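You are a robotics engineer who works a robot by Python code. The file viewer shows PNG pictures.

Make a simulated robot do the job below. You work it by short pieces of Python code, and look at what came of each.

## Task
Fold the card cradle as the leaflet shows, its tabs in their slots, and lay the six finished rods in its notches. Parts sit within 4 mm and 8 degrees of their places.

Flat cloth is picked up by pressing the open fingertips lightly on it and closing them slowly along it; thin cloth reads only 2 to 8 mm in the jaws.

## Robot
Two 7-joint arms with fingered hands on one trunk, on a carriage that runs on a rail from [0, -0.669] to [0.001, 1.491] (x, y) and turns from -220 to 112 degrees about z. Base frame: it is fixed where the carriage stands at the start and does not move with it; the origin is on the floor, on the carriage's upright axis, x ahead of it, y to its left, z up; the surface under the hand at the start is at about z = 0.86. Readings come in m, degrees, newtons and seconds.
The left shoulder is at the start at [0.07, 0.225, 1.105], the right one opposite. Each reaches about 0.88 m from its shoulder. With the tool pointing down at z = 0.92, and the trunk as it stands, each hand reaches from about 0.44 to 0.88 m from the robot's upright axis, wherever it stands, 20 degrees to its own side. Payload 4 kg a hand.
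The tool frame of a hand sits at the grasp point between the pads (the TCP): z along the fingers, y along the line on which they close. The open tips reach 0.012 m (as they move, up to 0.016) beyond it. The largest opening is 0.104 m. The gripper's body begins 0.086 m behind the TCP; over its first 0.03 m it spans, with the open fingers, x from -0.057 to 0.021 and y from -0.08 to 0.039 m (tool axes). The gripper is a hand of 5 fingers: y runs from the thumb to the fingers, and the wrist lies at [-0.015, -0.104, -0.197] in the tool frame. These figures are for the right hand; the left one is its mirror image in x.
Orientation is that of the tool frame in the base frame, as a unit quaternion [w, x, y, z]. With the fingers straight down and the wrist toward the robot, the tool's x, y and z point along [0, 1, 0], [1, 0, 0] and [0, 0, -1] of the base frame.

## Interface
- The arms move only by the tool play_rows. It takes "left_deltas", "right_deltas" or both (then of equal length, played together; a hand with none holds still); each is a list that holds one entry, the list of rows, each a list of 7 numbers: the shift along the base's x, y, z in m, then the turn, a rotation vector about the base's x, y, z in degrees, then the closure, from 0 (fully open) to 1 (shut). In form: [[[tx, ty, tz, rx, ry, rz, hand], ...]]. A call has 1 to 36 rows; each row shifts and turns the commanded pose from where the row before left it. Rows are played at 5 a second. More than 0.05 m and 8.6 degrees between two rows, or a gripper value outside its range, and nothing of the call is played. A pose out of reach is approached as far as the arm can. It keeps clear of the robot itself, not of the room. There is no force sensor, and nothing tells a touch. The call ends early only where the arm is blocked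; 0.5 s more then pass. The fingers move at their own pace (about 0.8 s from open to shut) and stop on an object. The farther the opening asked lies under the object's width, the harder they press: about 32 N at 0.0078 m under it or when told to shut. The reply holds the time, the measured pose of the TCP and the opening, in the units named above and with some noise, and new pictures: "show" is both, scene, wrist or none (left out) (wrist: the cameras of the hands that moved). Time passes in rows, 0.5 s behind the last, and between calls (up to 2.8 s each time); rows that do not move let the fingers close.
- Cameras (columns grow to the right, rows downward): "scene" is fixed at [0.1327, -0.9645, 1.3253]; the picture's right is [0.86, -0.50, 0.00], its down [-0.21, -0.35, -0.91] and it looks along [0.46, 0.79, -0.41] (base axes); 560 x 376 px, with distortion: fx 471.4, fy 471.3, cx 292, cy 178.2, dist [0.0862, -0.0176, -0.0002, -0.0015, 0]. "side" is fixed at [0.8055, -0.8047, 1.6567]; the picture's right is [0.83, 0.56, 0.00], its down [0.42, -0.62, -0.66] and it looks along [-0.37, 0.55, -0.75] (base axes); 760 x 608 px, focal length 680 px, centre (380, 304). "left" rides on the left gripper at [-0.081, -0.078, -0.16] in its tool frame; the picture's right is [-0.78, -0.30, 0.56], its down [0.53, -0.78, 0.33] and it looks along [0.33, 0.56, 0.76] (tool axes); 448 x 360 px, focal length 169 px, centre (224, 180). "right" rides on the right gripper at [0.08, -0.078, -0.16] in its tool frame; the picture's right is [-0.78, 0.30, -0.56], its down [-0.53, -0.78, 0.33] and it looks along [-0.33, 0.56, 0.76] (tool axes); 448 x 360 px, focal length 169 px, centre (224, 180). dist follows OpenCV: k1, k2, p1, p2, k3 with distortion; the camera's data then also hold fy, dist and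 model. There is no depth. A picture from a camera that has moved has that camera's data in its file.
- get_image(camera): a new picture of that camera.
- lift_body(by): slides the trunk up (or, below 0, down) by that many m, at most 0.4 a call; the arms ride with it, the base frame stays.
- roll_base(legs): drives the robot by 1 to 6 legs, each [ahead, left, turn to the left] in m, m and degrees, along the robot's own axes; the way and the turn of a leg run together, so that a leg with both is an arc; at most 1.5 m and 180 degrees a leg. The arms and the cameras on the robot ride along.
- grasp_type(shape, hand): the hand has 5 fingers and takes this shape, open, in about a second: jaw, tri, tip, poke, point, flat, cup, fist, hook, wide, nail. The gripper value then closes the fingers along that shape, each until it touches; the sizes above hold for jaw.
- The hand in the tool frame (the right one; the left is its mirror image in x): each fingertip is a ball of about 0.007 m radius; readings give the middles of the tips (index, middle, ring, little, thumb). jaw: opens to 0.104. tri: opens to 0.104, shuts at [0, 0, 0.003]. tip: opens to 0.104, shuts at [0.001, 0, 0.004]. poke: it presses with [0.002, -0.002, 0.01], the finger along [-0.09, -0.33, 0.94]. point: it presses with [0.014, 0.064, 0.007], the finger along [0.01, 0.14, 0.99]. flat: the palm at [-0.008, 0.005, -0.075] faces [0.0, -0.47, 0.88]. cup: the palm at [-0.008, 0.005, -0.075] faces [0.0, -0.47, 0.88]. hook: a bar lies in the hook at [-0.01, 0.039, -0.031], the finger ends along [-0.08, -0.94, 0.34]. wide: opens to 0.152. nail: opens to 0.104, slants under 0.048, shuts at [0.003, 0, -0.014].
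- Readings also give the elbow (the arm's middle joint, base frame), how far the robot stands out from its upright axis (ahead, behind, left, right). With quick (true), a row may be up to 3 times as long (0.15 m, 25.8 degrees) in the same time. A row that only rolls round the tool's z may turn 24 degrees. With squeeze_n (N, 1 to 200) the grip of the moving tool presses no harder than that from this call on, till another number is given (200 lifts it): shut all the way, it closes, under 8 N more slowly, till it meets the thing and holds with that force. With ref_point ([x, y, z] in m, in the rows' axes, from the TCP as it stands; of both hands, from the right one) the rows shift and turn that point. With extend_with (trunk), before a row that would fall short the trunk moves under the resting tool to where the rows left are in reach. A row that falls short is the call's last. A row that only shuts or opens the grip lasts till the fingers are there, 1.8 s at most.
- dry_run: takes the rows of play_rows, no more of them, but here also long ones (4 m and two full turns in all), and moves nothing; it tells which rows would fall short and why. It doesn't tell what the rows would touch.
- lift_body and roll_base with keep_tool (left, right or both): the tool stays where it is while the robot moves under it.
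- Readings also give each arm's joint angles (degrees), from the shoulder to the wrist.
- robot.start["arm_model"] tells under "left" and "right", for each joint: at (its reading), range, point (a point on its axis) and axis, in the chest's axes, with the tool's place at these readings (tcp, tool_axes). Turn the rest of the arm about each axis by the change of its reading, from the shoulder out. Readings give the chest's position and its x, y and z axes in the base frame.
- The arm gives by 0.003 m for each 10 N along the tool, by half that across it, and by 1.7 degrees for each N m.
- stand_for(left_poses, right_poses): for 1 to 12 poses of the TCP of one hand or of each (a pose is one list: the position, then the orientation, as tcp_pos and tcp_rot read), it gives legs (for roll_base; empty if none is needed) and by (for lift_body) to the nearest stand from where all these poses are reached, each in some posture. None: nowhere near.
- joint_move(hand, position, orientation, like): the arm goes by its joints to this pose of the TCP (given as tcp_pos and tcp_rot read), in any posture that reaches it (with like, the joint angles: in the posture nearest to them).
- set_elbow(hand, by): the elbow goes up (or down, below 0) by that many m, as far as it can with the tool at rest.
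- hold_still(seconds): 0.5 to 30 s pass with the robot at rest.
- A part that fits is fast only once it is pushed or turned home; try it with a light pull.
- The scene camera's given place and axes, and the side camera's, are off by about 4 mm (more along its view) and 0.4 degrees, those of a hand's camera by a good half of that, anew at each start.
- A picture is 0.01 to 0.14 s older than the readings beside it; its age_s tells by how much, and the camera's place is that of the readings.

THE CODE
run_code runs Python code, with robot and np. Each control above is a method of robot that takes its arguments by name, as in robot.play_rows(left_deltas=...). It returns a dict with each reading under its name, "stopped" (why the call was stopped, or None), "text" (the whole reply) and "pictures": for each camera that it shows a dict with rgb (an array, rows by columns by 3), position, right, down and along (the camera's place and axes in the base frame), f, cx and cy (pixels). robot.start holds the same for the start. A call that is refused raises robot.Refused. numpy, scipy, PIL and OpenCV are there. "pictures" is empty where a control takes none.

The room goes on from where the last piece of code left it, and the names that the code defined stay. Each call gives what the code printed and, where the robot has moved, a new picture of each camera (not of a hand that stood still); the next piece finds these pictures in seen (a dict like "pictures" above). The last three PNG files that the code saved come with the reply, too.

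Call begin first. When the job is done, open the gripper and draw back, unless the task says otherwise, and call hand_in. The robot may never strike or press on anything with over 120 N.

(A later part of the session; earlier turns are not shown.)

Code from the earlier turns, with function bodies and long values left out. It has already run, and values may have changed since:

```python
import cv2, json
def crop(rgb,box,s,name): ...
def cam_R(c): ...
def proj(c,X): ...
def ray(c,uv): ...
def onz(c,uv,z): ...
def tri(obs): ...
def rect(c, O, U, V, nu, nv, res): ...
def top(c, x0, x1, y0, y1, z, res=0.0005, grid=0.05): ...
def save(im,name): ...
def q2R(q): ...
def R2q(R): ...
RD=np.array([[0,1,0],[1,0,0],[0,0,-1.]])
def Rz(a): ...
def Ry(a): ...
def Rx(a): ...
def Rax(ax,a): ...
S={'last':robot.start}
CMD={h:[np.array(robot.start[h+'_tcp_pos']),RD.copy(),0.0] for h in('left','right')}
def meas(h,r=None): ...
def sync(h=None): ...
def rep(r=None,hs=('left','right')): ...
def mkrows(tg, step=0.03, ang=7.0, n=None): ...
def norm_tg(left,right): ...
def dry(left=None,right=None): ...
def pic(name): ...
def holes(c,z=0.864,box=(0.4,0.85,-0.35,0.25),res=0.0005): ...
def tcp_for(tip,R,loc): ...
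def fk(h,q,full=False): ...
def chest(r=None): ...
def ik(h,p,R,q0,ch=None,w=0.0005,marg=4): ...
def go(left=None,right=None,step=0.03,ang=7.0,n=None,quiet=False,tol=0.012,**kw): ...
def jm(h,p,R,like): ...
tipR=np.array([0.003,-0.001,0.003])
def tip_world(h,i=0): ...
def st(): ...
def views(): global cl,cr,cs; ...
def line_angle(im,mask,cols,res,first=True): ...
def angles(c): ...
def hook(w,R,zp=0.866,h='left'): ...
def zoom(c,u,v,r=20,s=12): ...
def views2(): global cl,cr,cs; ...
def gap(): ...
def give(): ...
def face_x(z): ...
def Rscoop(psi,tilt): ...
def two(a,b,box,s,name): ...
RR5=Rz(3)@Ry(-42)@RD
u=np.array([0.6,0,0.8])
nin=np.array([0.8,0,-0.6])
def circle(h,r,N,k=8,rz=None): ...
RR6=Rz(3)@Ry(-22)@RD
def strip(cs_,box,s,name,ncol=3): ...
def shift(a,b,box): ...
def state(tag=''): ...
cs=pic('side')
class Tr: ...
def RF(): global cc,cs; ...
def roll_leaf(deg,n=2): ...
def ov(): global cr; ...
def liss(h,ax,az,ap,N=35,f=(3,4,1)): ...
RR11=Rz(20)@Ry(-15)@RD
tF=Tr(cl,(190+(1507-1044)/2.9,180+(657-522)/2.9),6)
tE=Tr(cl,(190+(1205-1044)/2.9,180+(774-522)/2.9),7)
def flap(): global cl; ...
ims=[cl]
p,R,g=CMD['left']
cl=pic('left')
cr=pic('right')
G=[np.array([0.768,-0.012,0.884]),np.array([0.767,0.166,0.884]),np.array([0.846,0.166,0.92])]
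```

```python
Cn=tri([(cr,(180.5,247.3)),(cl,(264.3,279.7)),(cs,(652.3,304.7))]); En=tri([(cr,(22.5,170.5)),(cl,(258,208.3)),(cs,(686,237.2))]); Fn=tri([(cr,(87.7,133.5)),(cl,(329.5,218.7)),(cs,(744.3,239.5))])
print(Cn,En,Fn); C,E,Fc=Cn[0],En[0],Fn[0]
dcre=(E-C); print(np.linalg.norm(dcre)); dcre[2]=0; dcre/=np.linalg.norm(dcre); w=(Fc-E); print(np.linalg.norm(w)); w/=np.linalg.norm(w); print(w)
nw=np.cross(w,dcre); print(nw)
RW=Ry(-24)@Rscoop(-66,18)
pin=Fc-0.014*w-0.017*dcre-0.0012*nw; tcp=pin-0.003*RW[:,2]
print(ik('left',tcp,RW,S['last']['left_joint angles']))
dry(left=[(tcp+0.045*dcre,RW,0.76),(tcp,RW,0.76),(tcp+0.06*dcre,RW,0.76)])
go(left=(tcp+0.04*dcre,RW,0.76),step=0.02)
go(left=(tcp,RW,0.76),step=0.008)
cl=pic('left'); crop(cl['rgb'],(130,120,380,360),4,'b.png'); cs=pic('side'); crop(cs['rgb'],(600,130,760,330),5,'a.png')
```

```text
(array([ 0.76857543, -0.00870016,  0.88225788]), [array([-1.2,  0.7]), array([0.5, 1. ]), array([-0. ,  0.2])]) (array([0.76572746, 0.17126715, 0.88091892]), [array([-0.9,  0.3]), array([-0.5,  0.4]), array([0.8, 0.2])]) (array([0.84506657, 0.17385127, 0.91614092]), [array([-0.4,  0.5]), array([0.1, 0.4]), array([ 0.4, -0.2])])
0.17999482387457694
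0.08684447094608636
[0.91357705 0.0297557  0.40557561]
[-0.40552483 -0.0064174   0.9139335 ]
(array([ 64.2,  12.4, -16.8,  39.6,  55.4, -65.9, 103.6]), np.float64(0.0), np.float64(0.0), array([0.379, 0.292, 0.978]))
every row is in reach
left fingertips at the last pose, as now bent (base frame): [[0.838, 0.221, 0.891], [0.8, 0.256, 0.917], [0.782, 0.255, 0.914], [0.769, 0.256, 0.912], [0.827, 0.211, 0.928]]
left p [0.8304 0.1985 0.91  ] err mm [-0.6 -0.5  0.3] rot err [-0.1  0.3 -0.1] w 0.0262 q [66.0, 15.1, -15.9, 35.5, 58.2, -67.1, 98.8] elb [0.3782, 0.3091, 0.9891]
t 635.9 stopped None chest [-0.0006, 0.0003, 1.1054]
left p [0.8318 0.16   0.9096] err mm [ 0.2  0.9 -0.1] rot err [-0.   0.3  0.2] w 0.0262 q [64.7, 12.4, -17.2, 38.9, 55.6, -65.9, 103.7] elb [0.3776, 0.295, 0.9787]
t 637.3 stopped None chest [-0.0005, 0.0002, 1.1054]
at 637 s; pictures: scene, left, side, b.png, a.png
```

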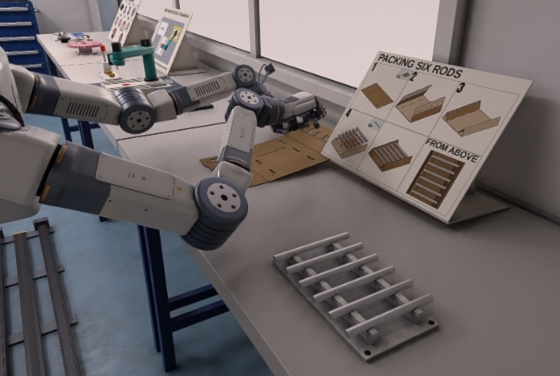

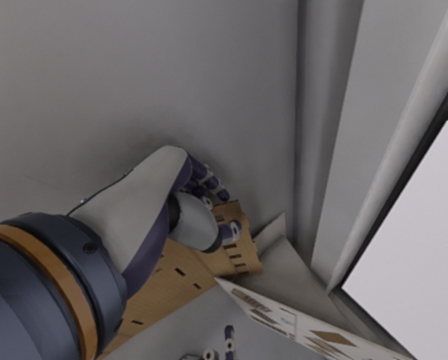

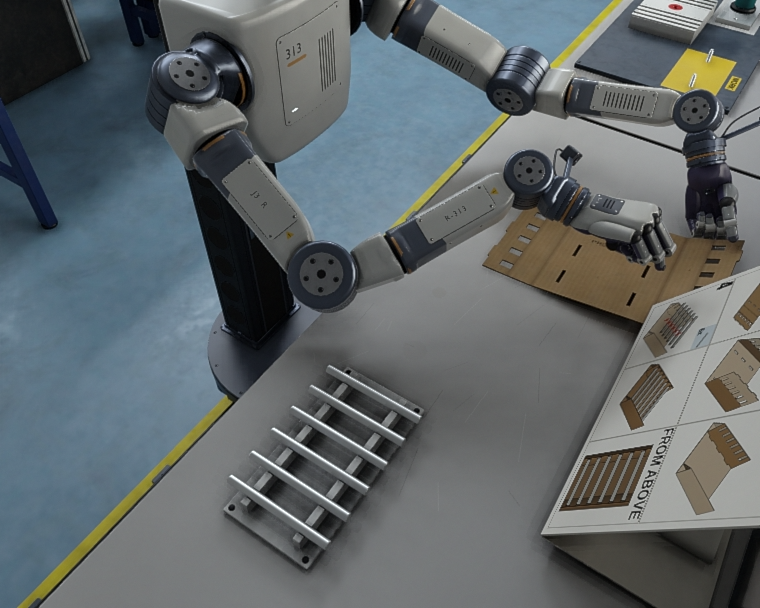

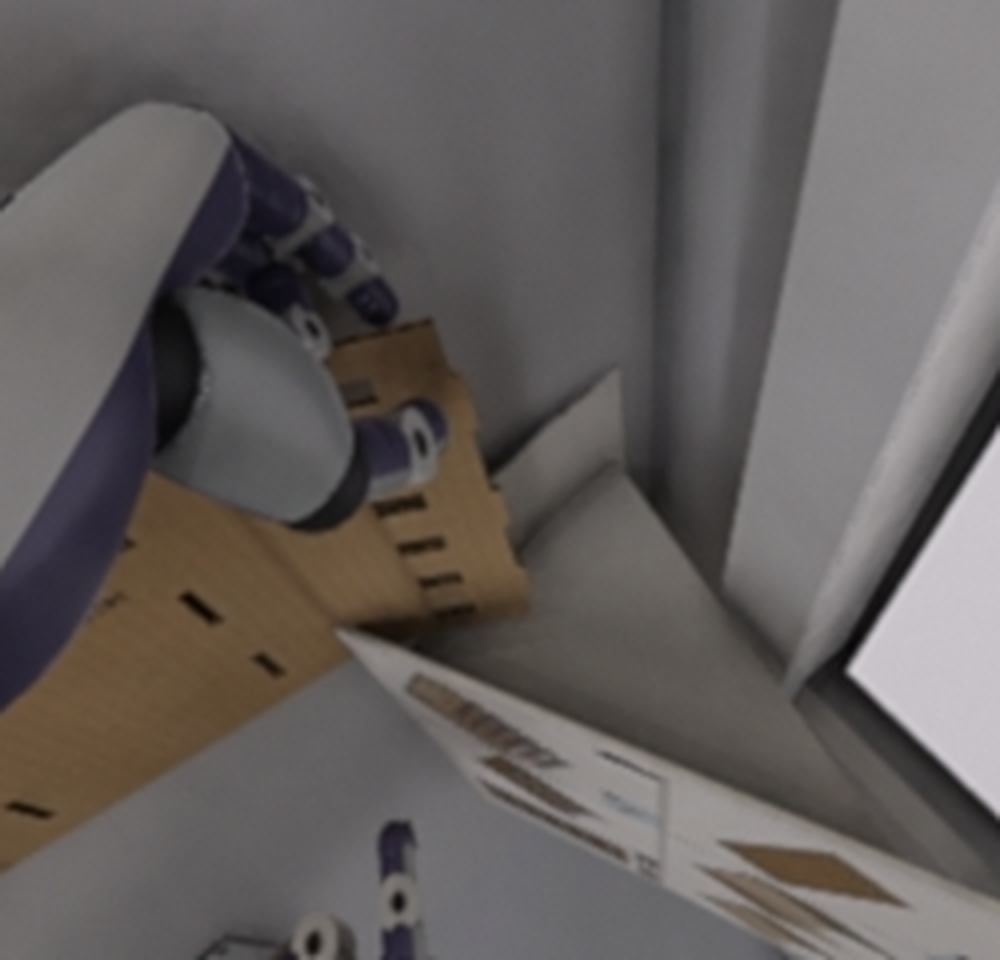

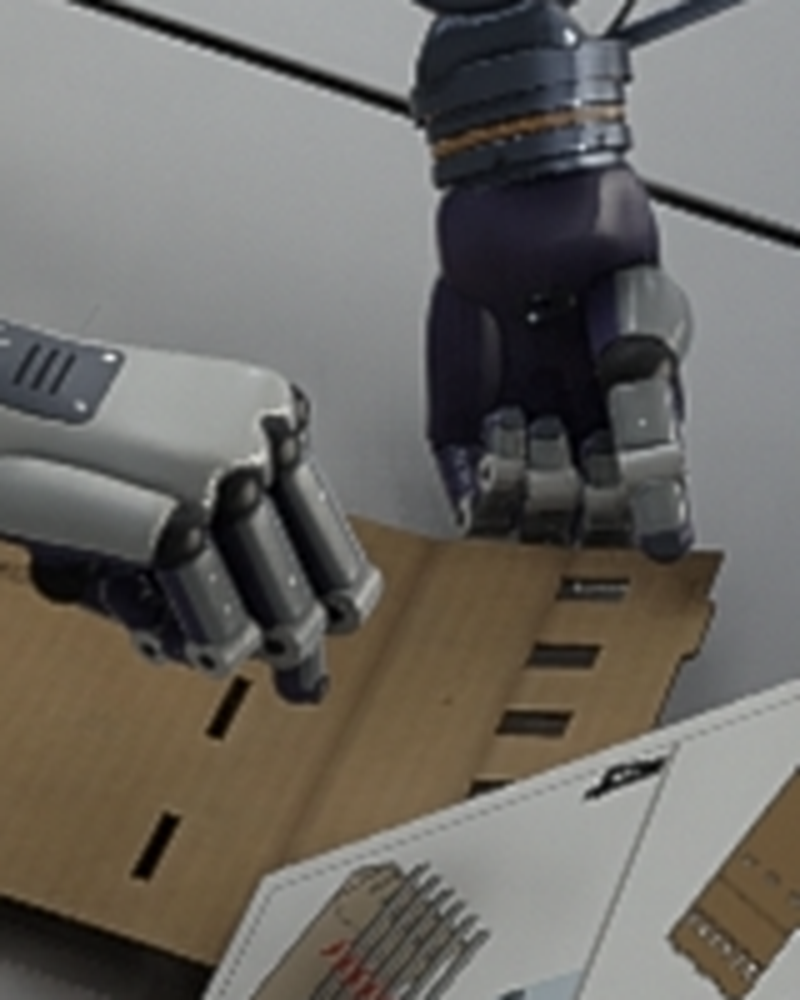

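```python
go(left=(tcp-0.002*dcre,RW,0.97),n=5,quiet=True,squeeze_n=200); go(left=(None,None,1.0),quiet=True)
tip=C+0.038*u+0.003*nin+0.013*dcre
go(right=[(tcp_for(tip-0.025*nin,RR5,tipR),RR5,0),(tcp_for(tip,RR5,tipR),RR5,0)],step=0.01,quiet=True)
p,R,g=CMD['right']; go(right=(p-0.005*dcre,R,0),n=2,quiet=True); state('edge')
cr0=pic('right'); cl0=pic('left'); ims=[cr0]
for i in range(10):
    p,R,g=CMD['left']
    go(left=(p+0.002*dcre,R,1),n=2,quiet=True); state(i); ims.append(pic('right'))
    if give()[0]<-8: break
cr=ims[-1]; cl=pic('left')
two(cr0,cr,(20,80,290,300),3,'a.png'); two(cl0,cl,(130,160,340,360),3.5,'b.png')
```

```text
edge [0.8322 0.1578 0.9095] [ 0.7919 -0.0059  0.9138] dy 163.7 (np.float64(2.9), array([ 0.6,  0.7, -0.2]), array([-0.6, -2.1,  0. ])) 0.0086
0 [0.8326 0.1581 0.9096] [ 0.7919 -0.0064  0.9135] dy 164.5 (np.float64(1.7), array([ 1. , -1. , -0.1]), array([-0.6, -2.6, -0.3])) 0.0088
1 [0.8317 0.1616 0.9097] [ 0.7919 -0.0058  0.9134] dy 167.4 (np.float64(2.6), array([ 0.1,  0.5, -0. ]), array([-0.6, -2. , -0.4])) 0.008
2 [0.832  0.1616 0.9093] [ 0.7917 -0.0039  0.9148] dy 165.5 (np.float64(-1.3), array([ 0.5, -1.5, -0.4]), array([-0.8, -0.1,  1. ])) 0.008
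3 [0.8325 0.1616 0.909 ] [ 0.7914 -0.0018  0.9136] dy 163.4 (np.float64(-5.4), array([ 1. , -3.5, -0.7]), array([-1.1,  2. , -0.2])) 0.0082
4 [0.8323 0.162  0.9089] [ 0.7915 -0.0018  0.9135] dy 163.8 (np.float64(-7.0), array([ 0.8, -5.1, -0.8]), array([-1. ,  2. , -0.3])) 0.0081
5 [0.8319 0.1659 0.9091] [ 0.7907 -0.0012  0.9139] dy 167.1 (np.float64(-5.7), array([ 0.5, -3.1, -0.6]), array([-1.8,  2.6,  0.1])) 0.008
6 [0.8307 0.1668 0.9091] [ 0.7916 -0.0015  0.9136] dy 168.3 (np.float64(-6.5), array([-0.7, -4.2, -0.6]), array([-0.9,  2.3, -0.2])) 0.008
7 [0.8318 0.1673 0.9089] [7.901e-01 4.000e-04 9.125e-01] dy 166.9 (np.float64(-9.9), array([ 0.4, -5.7, -0.8]), array([-2.4,  4.2, -1.3])) 0.0078
at 649 s; pictures: scene, right, left, side, a.png, b.png
```

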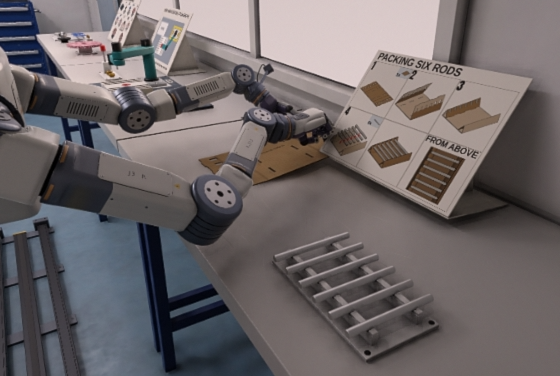

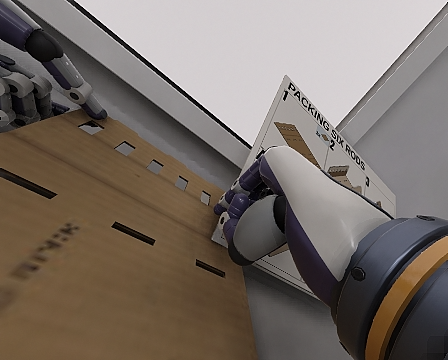

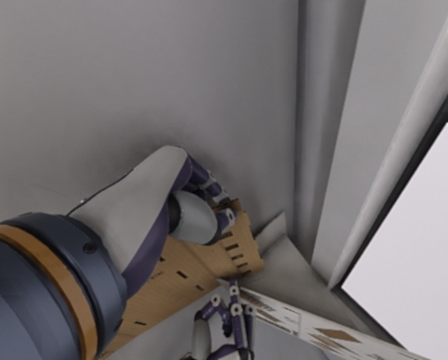

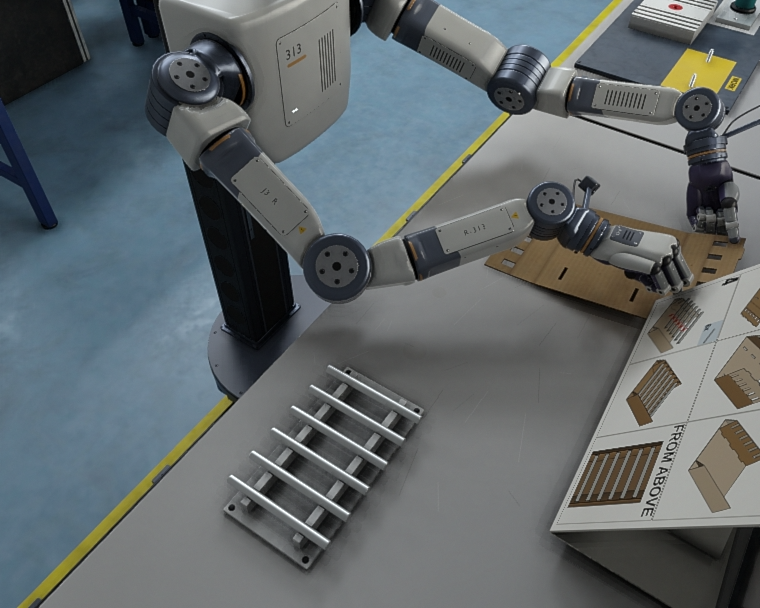

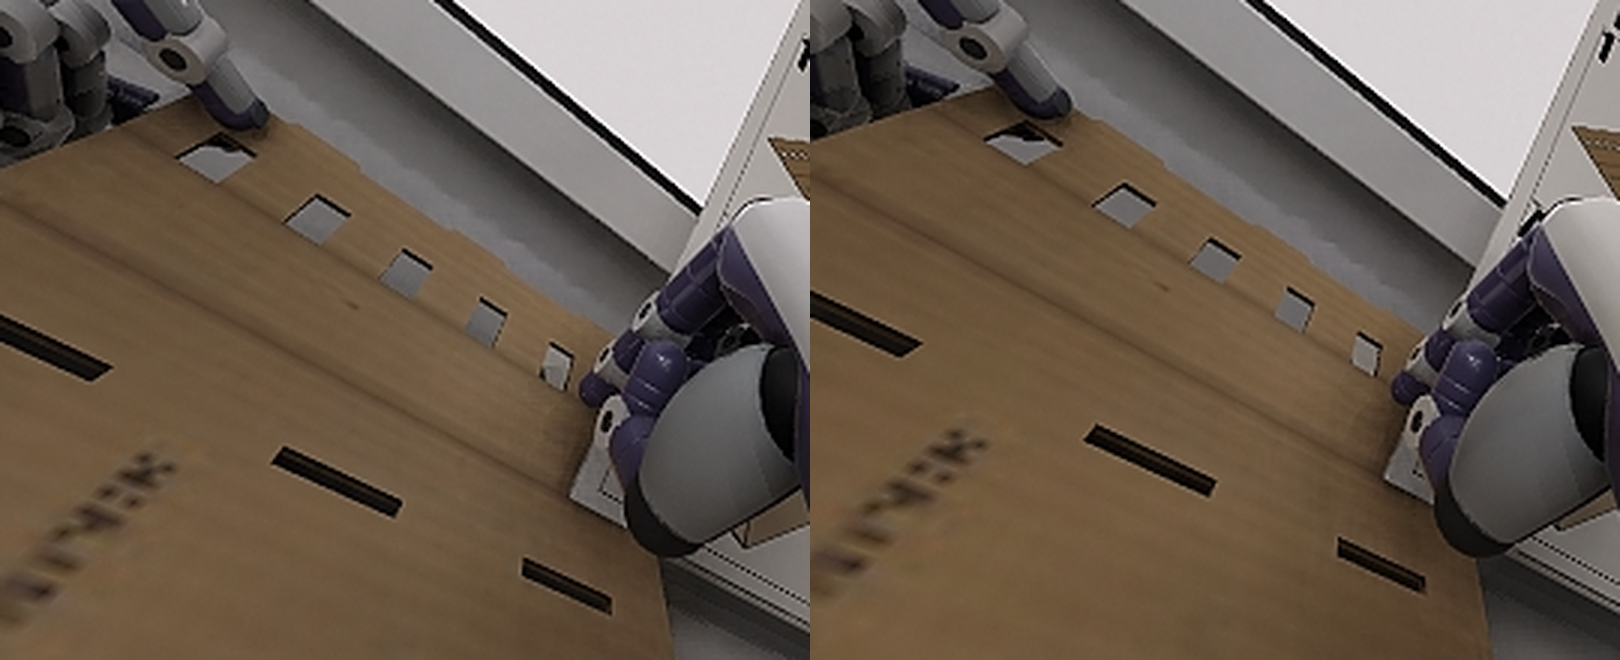

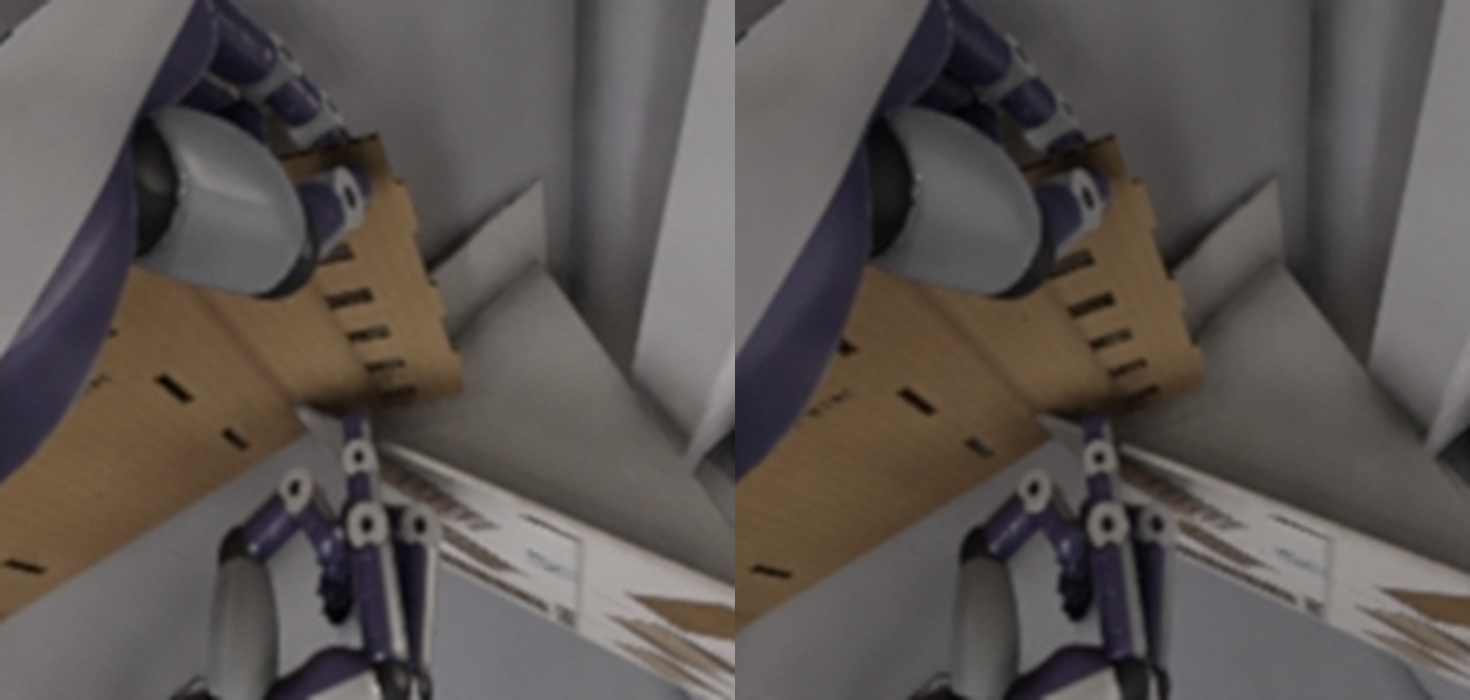

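```python
cr0=cr; cl0=cl
tC=Tr(cr,(211.3,239.3),5); tS=Tr(cr,(196.3,262),6); tS2=Tr(cr,(154.7,242.3),6)
print(ov(),RF())
def rock(an,aw,N=32,f=(4,3)):
    p,R,g=CMD['left']; p=p.copy(); pts=[]
    for i in range(1,N+1):
        t=2*np.pi*i/N
        pts.append((p+an*np.sin(f[0]*t)*nw+aw*np.sin(f[1]*t)*w,R,g))
    go(left=pts,quiet=True,tol=0.02)
for a in [(0.005,0.002),(0.010,0.003)]:
    rock(*a); state(a); print('   ',ov(),RF())
cl=pic('left')
two(cr0,cr,(20,80,290,300),3,'a.png'); two(cl0,cl,(130,160,340,360),3.5,'b.png')
```

```text
along 3.8 across -27.0 scale 46.0 q 0.96 [ 0.7866 -0.424   0.8888]
(0.005, 0.002) [0.8305 0.1688 0.9091] [7.897e-01 5.000e-04 9.145e-01] dy 168.3 (np.float64(-8.5), array([-0.9, -4.2, -0.6]), array([-2.8,  4.3,  0.7])) 0.0076
    along 5.0 across -26.9 scale 45.2 q 0.91 [ 0.7877 -0.4233  0.8882]
(0.01, 0.003) [0.8323 0.1696 0.9081] [ 7.906e-01 -5.000e-04  9.145e-01] dy 170.1 (np.float64(-6.7), array([ 0.9, -3.4, -1.6]), array([-1.9,  3.3,  0.7])) 0.0065
    along 4.8 across -27.5 scale 45.4 q 0.94 [ 0.7847 -0.424   0.888 ]
at 663 s; pictures: scene, side, a.png, b.png
```

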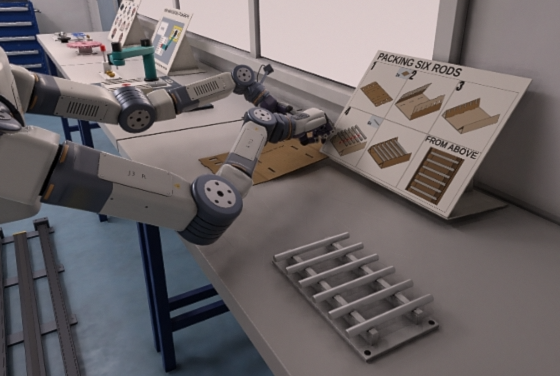

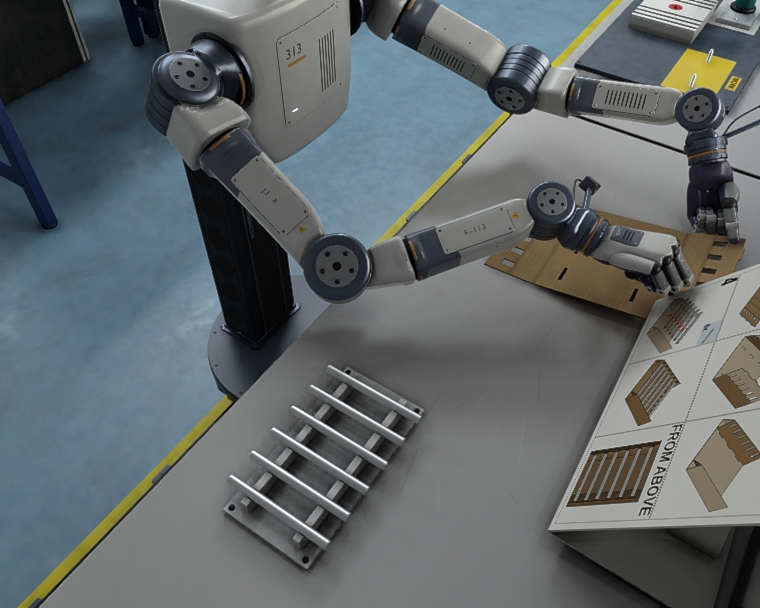

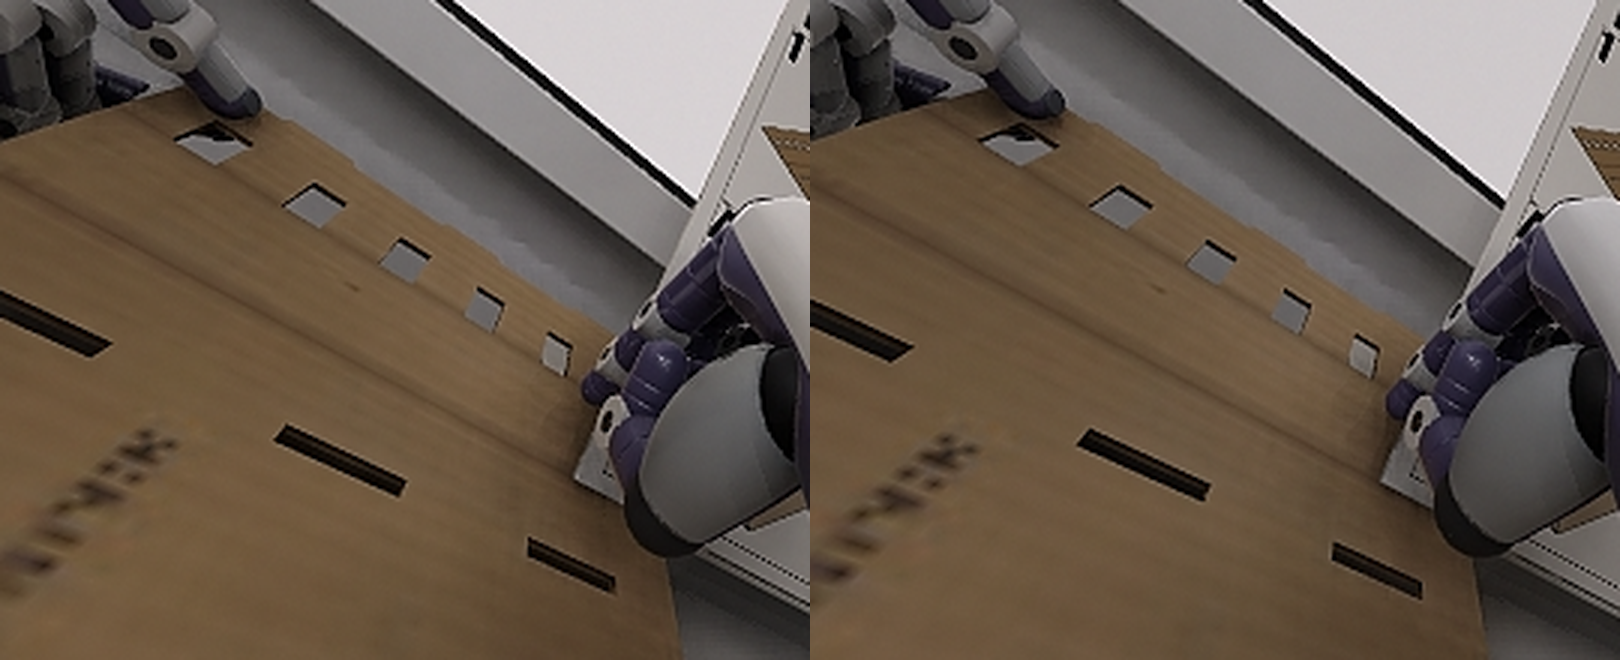

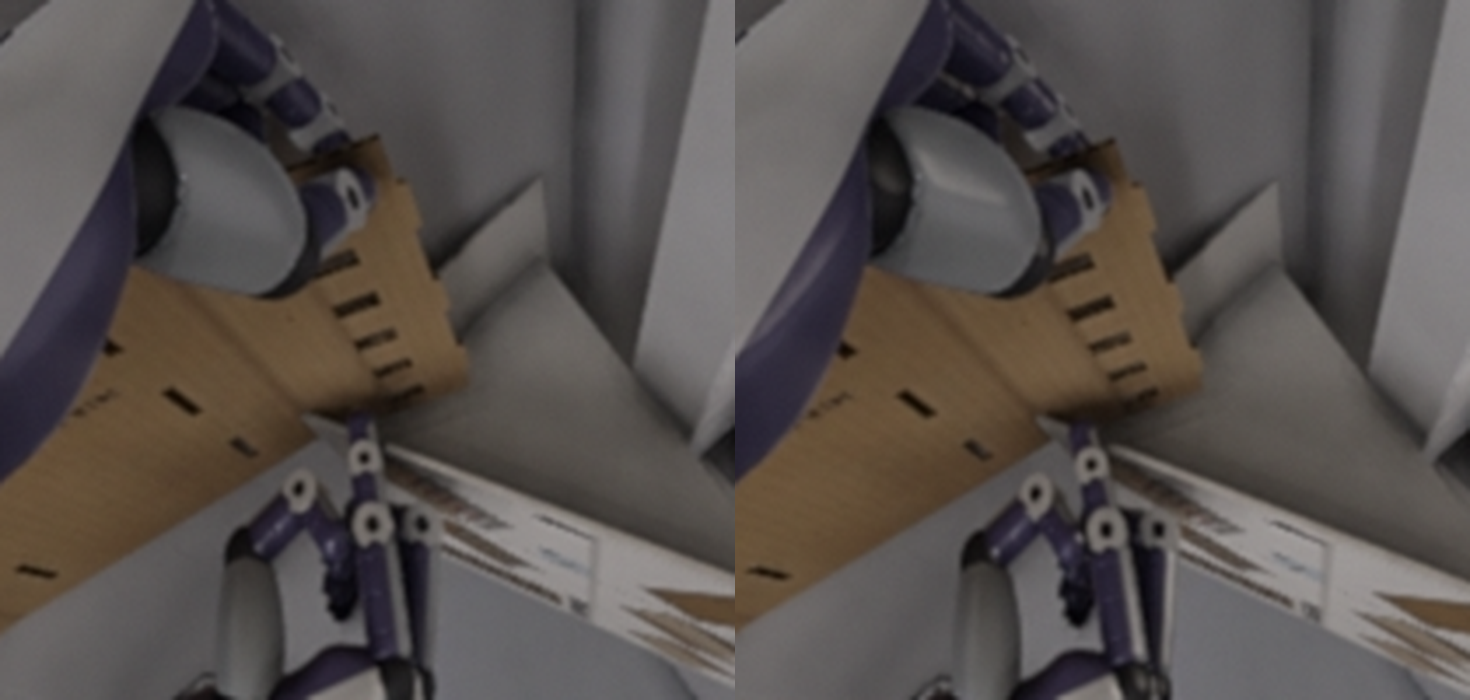

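```python
strip(ims,(20,90,250,290),2.3,'a.png',3)
```

```text
at 663 s; pictures: a.png
```

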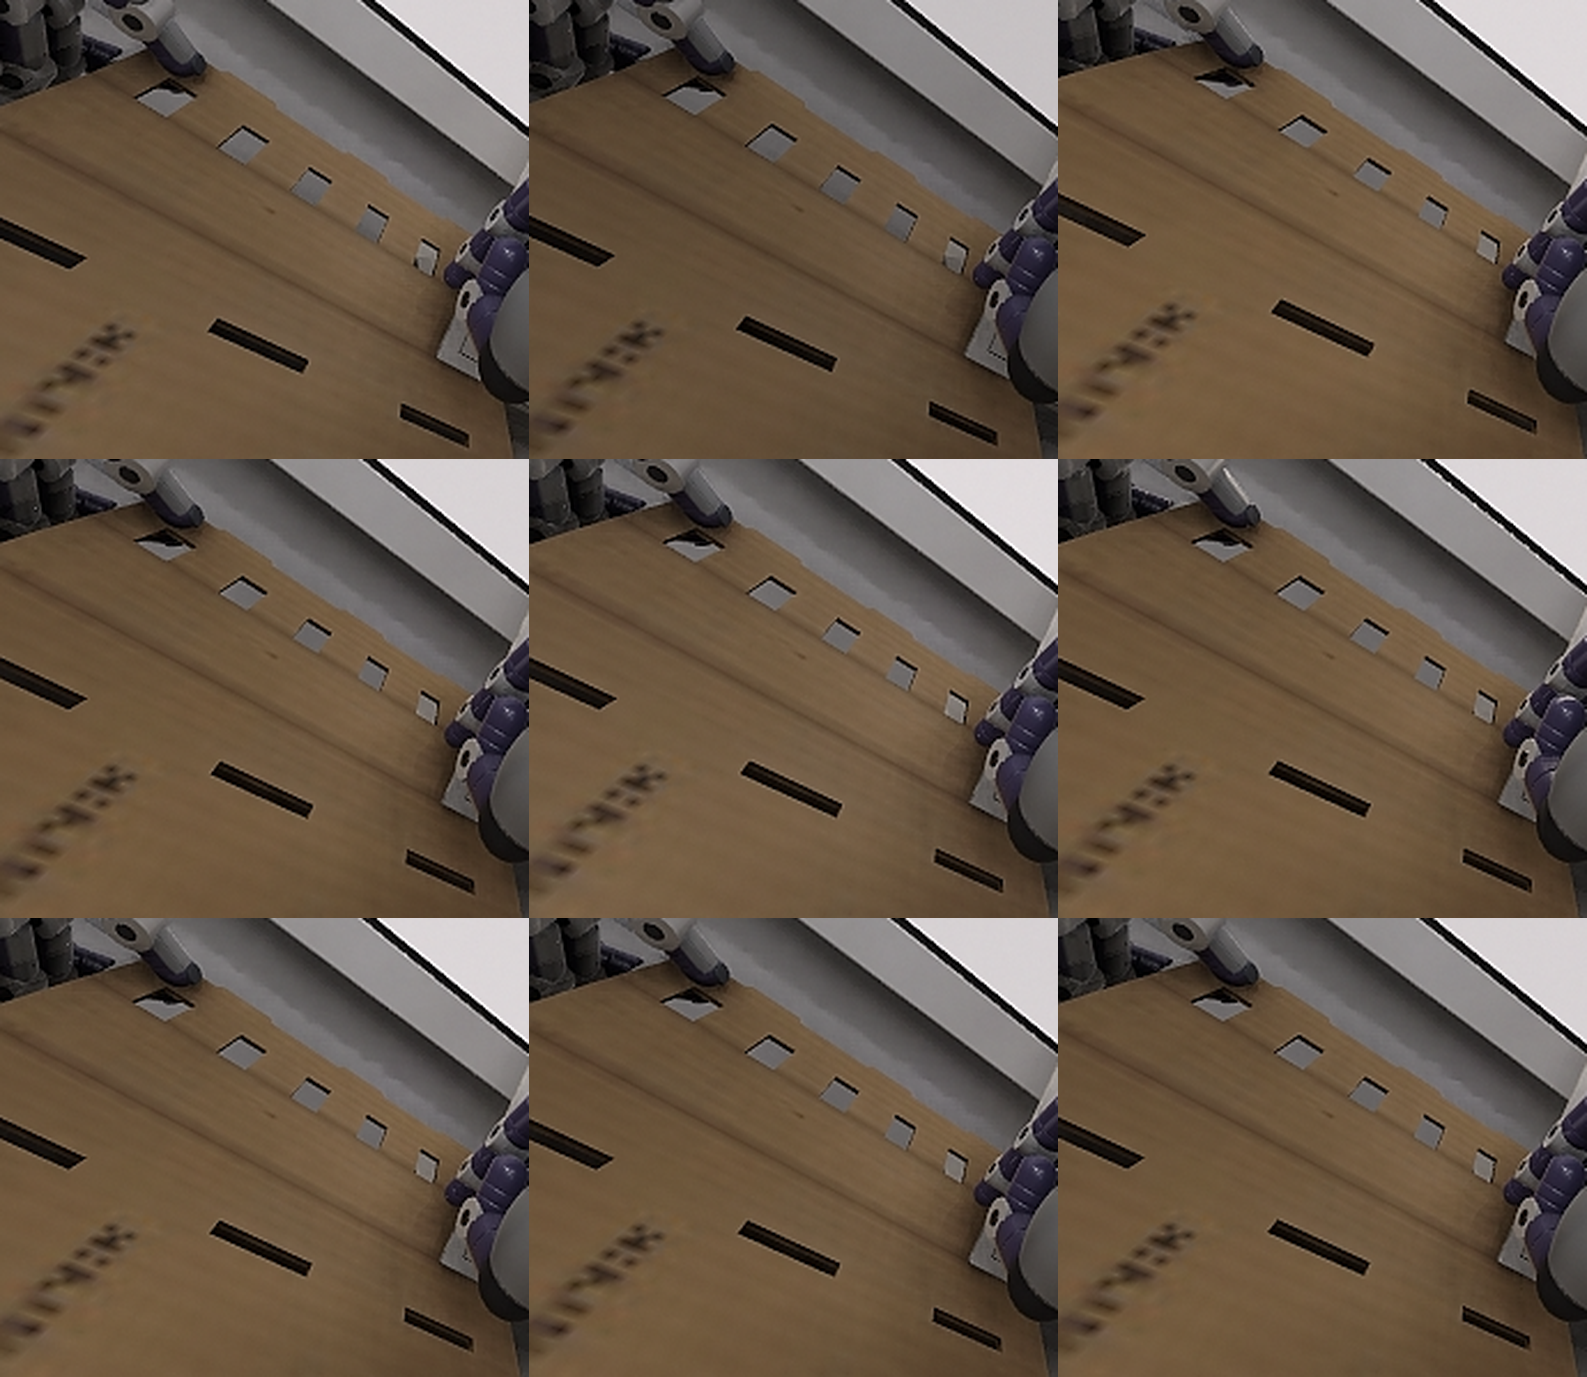

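```python
tW=Tr(cr,(123.5,149),8)
def wst():
    s=ov(); return s+' win '+str(np.round(tW(cr,12),1))+' C '+str(np.round(tC.uv,1))
print(wst())
for i in range(9):
    p,R,g=CMD['right']; go(right=(p+0.002*dcre,R,0),n=1,quiet=True); print(i,give(),wst(),S['last']['time_s'])
for i in range(3):
    S['last']=robot.hold_still(seconds=0.5); print(wst())
two(cr0,cr,(20,80,290,300),3,'a.png')
```

```text
along 4.8 across -27.5 scale 45.4 q 0.94 win [123.5 149.1] C [210.2 240.2]
0 (np.float64(-5.4), array([ 1. , -3.2, -1.2]), array([-1.9,  2.2,  0. ])) along 5.0 across -27.5 scale 45.7 q 0.93 win [123.5 148.9] C [210.5 241.1] 663.2
1 (np.float64(-4.0), array([ 1. , -3.4, -0.3]), array([-1.9,  0.6,  0.2])) along 4.4 across -27.3 scale 45.4 q 0.97 win [124.4 148.7] C [211.  240.1] 663.7
2 (np.float64(-1.2), array([ 1. , -2.9, -0.3]), array([-1.3, -1.7,  0.1])) along 4.6 across -27.2 scale 45.2 q 0.92 win [124.3 148.8] C [210.8 240.4] 664.3
3 (np.float64(-2.0), array([ 0.5, -1.9, -0. ]), array([-1.1,  0.1,  1.1])) along 2.8 across -27.4 scale 46.3 q 0.92 win [125.4 148.7] C [211.8 240.4] 665.0
4 (np.float64(0.4), array([ 0.6, -1.4,  0.1]), array([-1.6, -1.8,  0.8])) along 3.4 across -27.4 scale 46.2 q 0.91 win [125.8 149. ] C [212.5 240.6] 665.8
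5 (np.float64(1.0), array([ 0.6,  0.8, -0.8]), array([-0.7, -0.2, -0.2])) along 3.5 across -27.0 scale 45.3 q 0.93 win [126.9 150.4] C [212.7 242.9] 666.5
6 (np.float64(1.4), array([ 0.6,  0.8, -0.7]), array([-0. , -0.6,  1. ])) along 3.2 across -27.3 scale 44.6 q 0.92 win [128.5 152. ] C [213.5 243.6] 667.0
7 (np.float64(2.3), array([ 0.6,  0.8, -0.7]), array([-1. , -1.5, -0.2])) along 3.0 across -27.0 scale 43.7 q 0.96 win [130.5 152.7] C [215.1 244. ] 667.6
8 (np.float64(1.7), array([ 0.6,  0.8, -0.6]), array([-0.2, -0.9, -0.3])) along 2.7 across -26.7 scale 43.3 q 0.91 win [133. 154.] C [217.5 245.2] 668.1
along 1.3 across -27.0 scale 44.6 q 0.95 win [132.8 154. ] C [217.2 245.1]
along 1.6 across -26.7 scale 44.4 q 0.96 win [132.7 154. ] C [217.2 245.1]
along 2.8 across -26.7 scale 43.2 q 0.96 win [132.7 154. ] C [217.1 245. ]
at 670 s; pictures: scene, right, left, side, a.png
```

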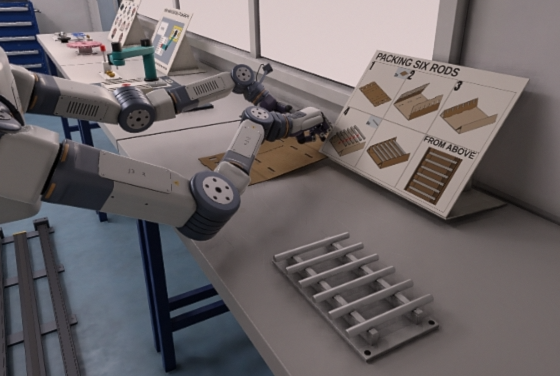

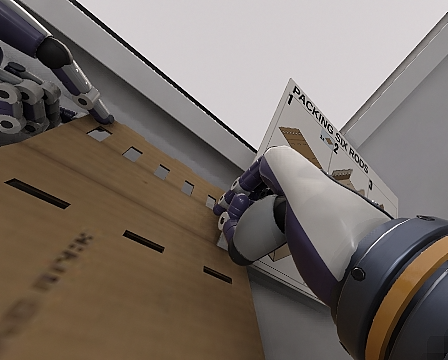

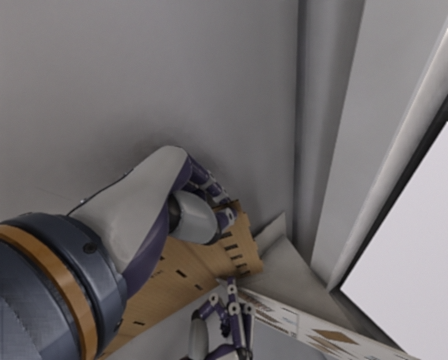

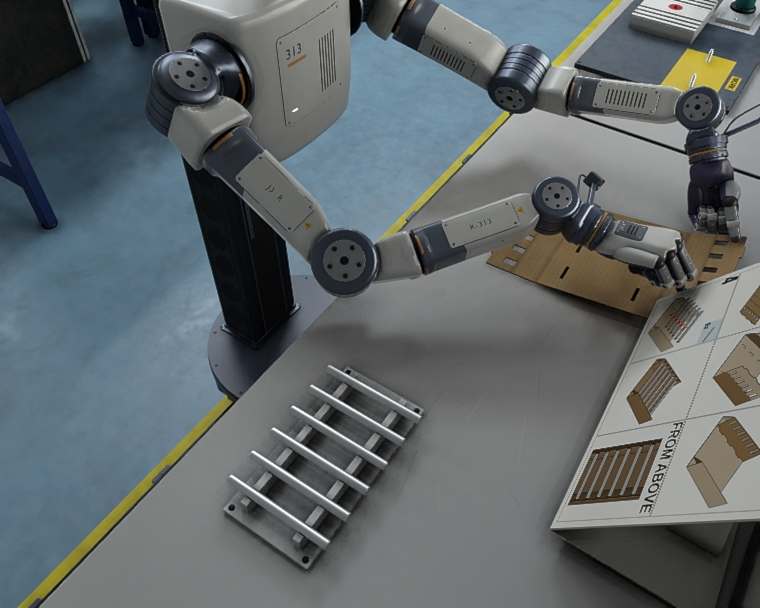

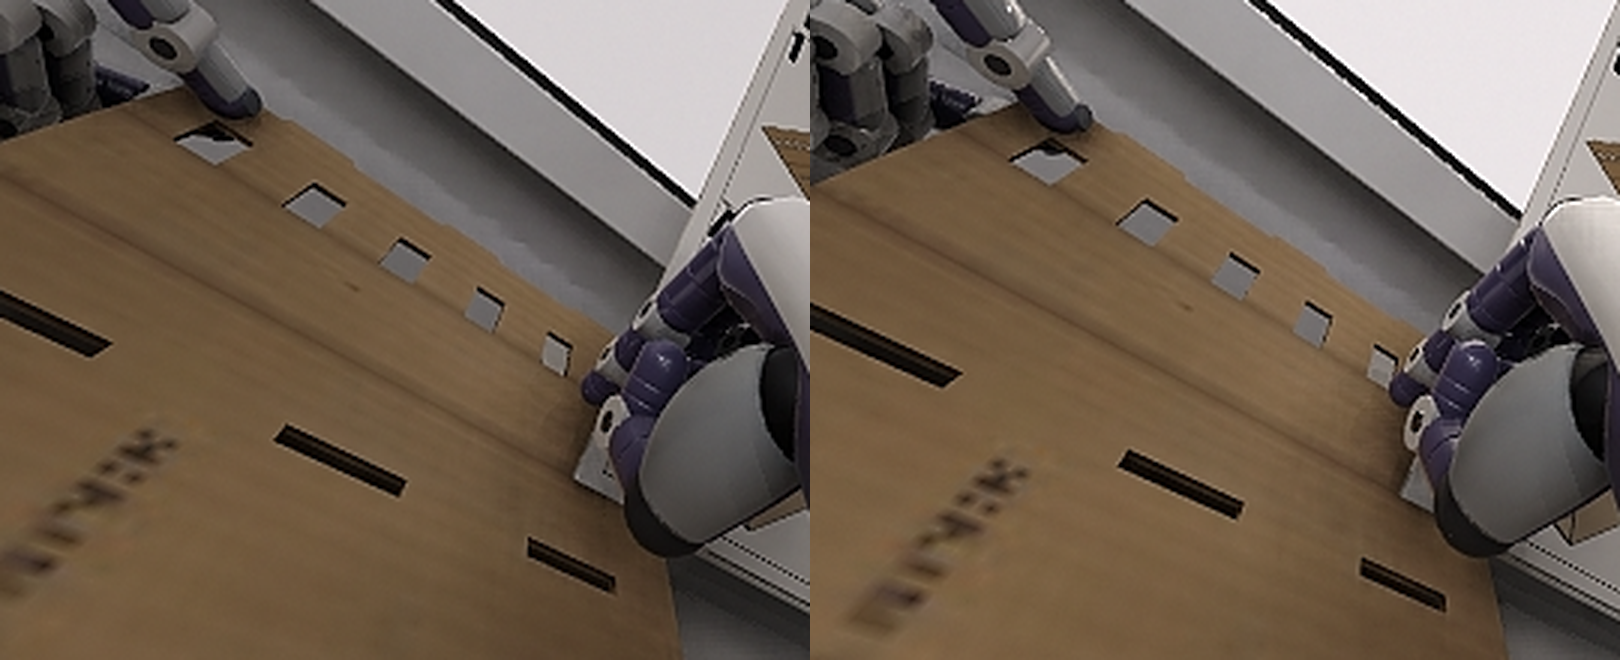

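```python
p,R,g=CMD['right']; go(right=(p+0.004*dcre-0.02*nin,R,0),n=3,quiet=True)
ims=[]; labs=[]
def snap(l):
    c=pic('right'); r=RF(); im=c['rgb'].copy(); cv2.putText(im,l,(150,112),0,0.45,(255,255,0),1); ims.append({'rgb':im}); print(l,r,np.round(meas('left')[0],4),S['last']['left_gripper_width'])
snap('held')
go(left=(None,None,0.8),n=3,quiet=True); snap('open')
S['last']=robot.hold_still(seconds=1); snap('open+1')
p0=meas('left')[0]-0.003*dcre; sync('left'); CMD['left'][1]=RW
go(left=(p0,RW,0.8),n=1,quiet=True); go(left=(p0,RW,1),n=5,quiet=True); snap('repinch')
for l,d in [('+y',0.005*dcre),('-y',-0.005*dcre),('-w',-0.006*w),('+n',0.006*nw),('-n',-0.006*nw)]:
    go(left=(p0+d,RW,1),n=3,quiet=True); snap(l)
strip(ims,(20,90,250,290),2.3,'a.png',3)
```

```text
held [ 0.7858 -0.4194  0.8859] [0.832  0.1738 0.9091] 0.0069
open [ 0.7854 -0.4199  0.8842] [0.832  0.1738 0.9092] 0.0195
open+1 [ 0.7854 -0.4198  0.8843] [0.832  0.1739 0.9091] 0.0194
repinch [ 0.7857 -0.4192  0.8847] [0.8323 0.1702 0.9089] 0.0088
+y [ 0.7859 -0.4148  0.8849] [0.8315 0.1753 0.9099] 0.0079
-y [ 0.7858 -0.4241  0.8846] [0.832  0.1651 0.9094] 0.0079
-w [ 0.7863 -0.4216  0.8827] [0.8253 0.1691 0.907 ] 0.0079
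+n [ 0.7872 -0.4194  0.8873] [0.8304 0.1704 0.9148] 0.0078
-n [ 0.7866 -0.4194  0.881 ] [0.8343 0.1712 0.9046] 0.0078
at 681 s; pictures: scene, right, left, side, a.png
```

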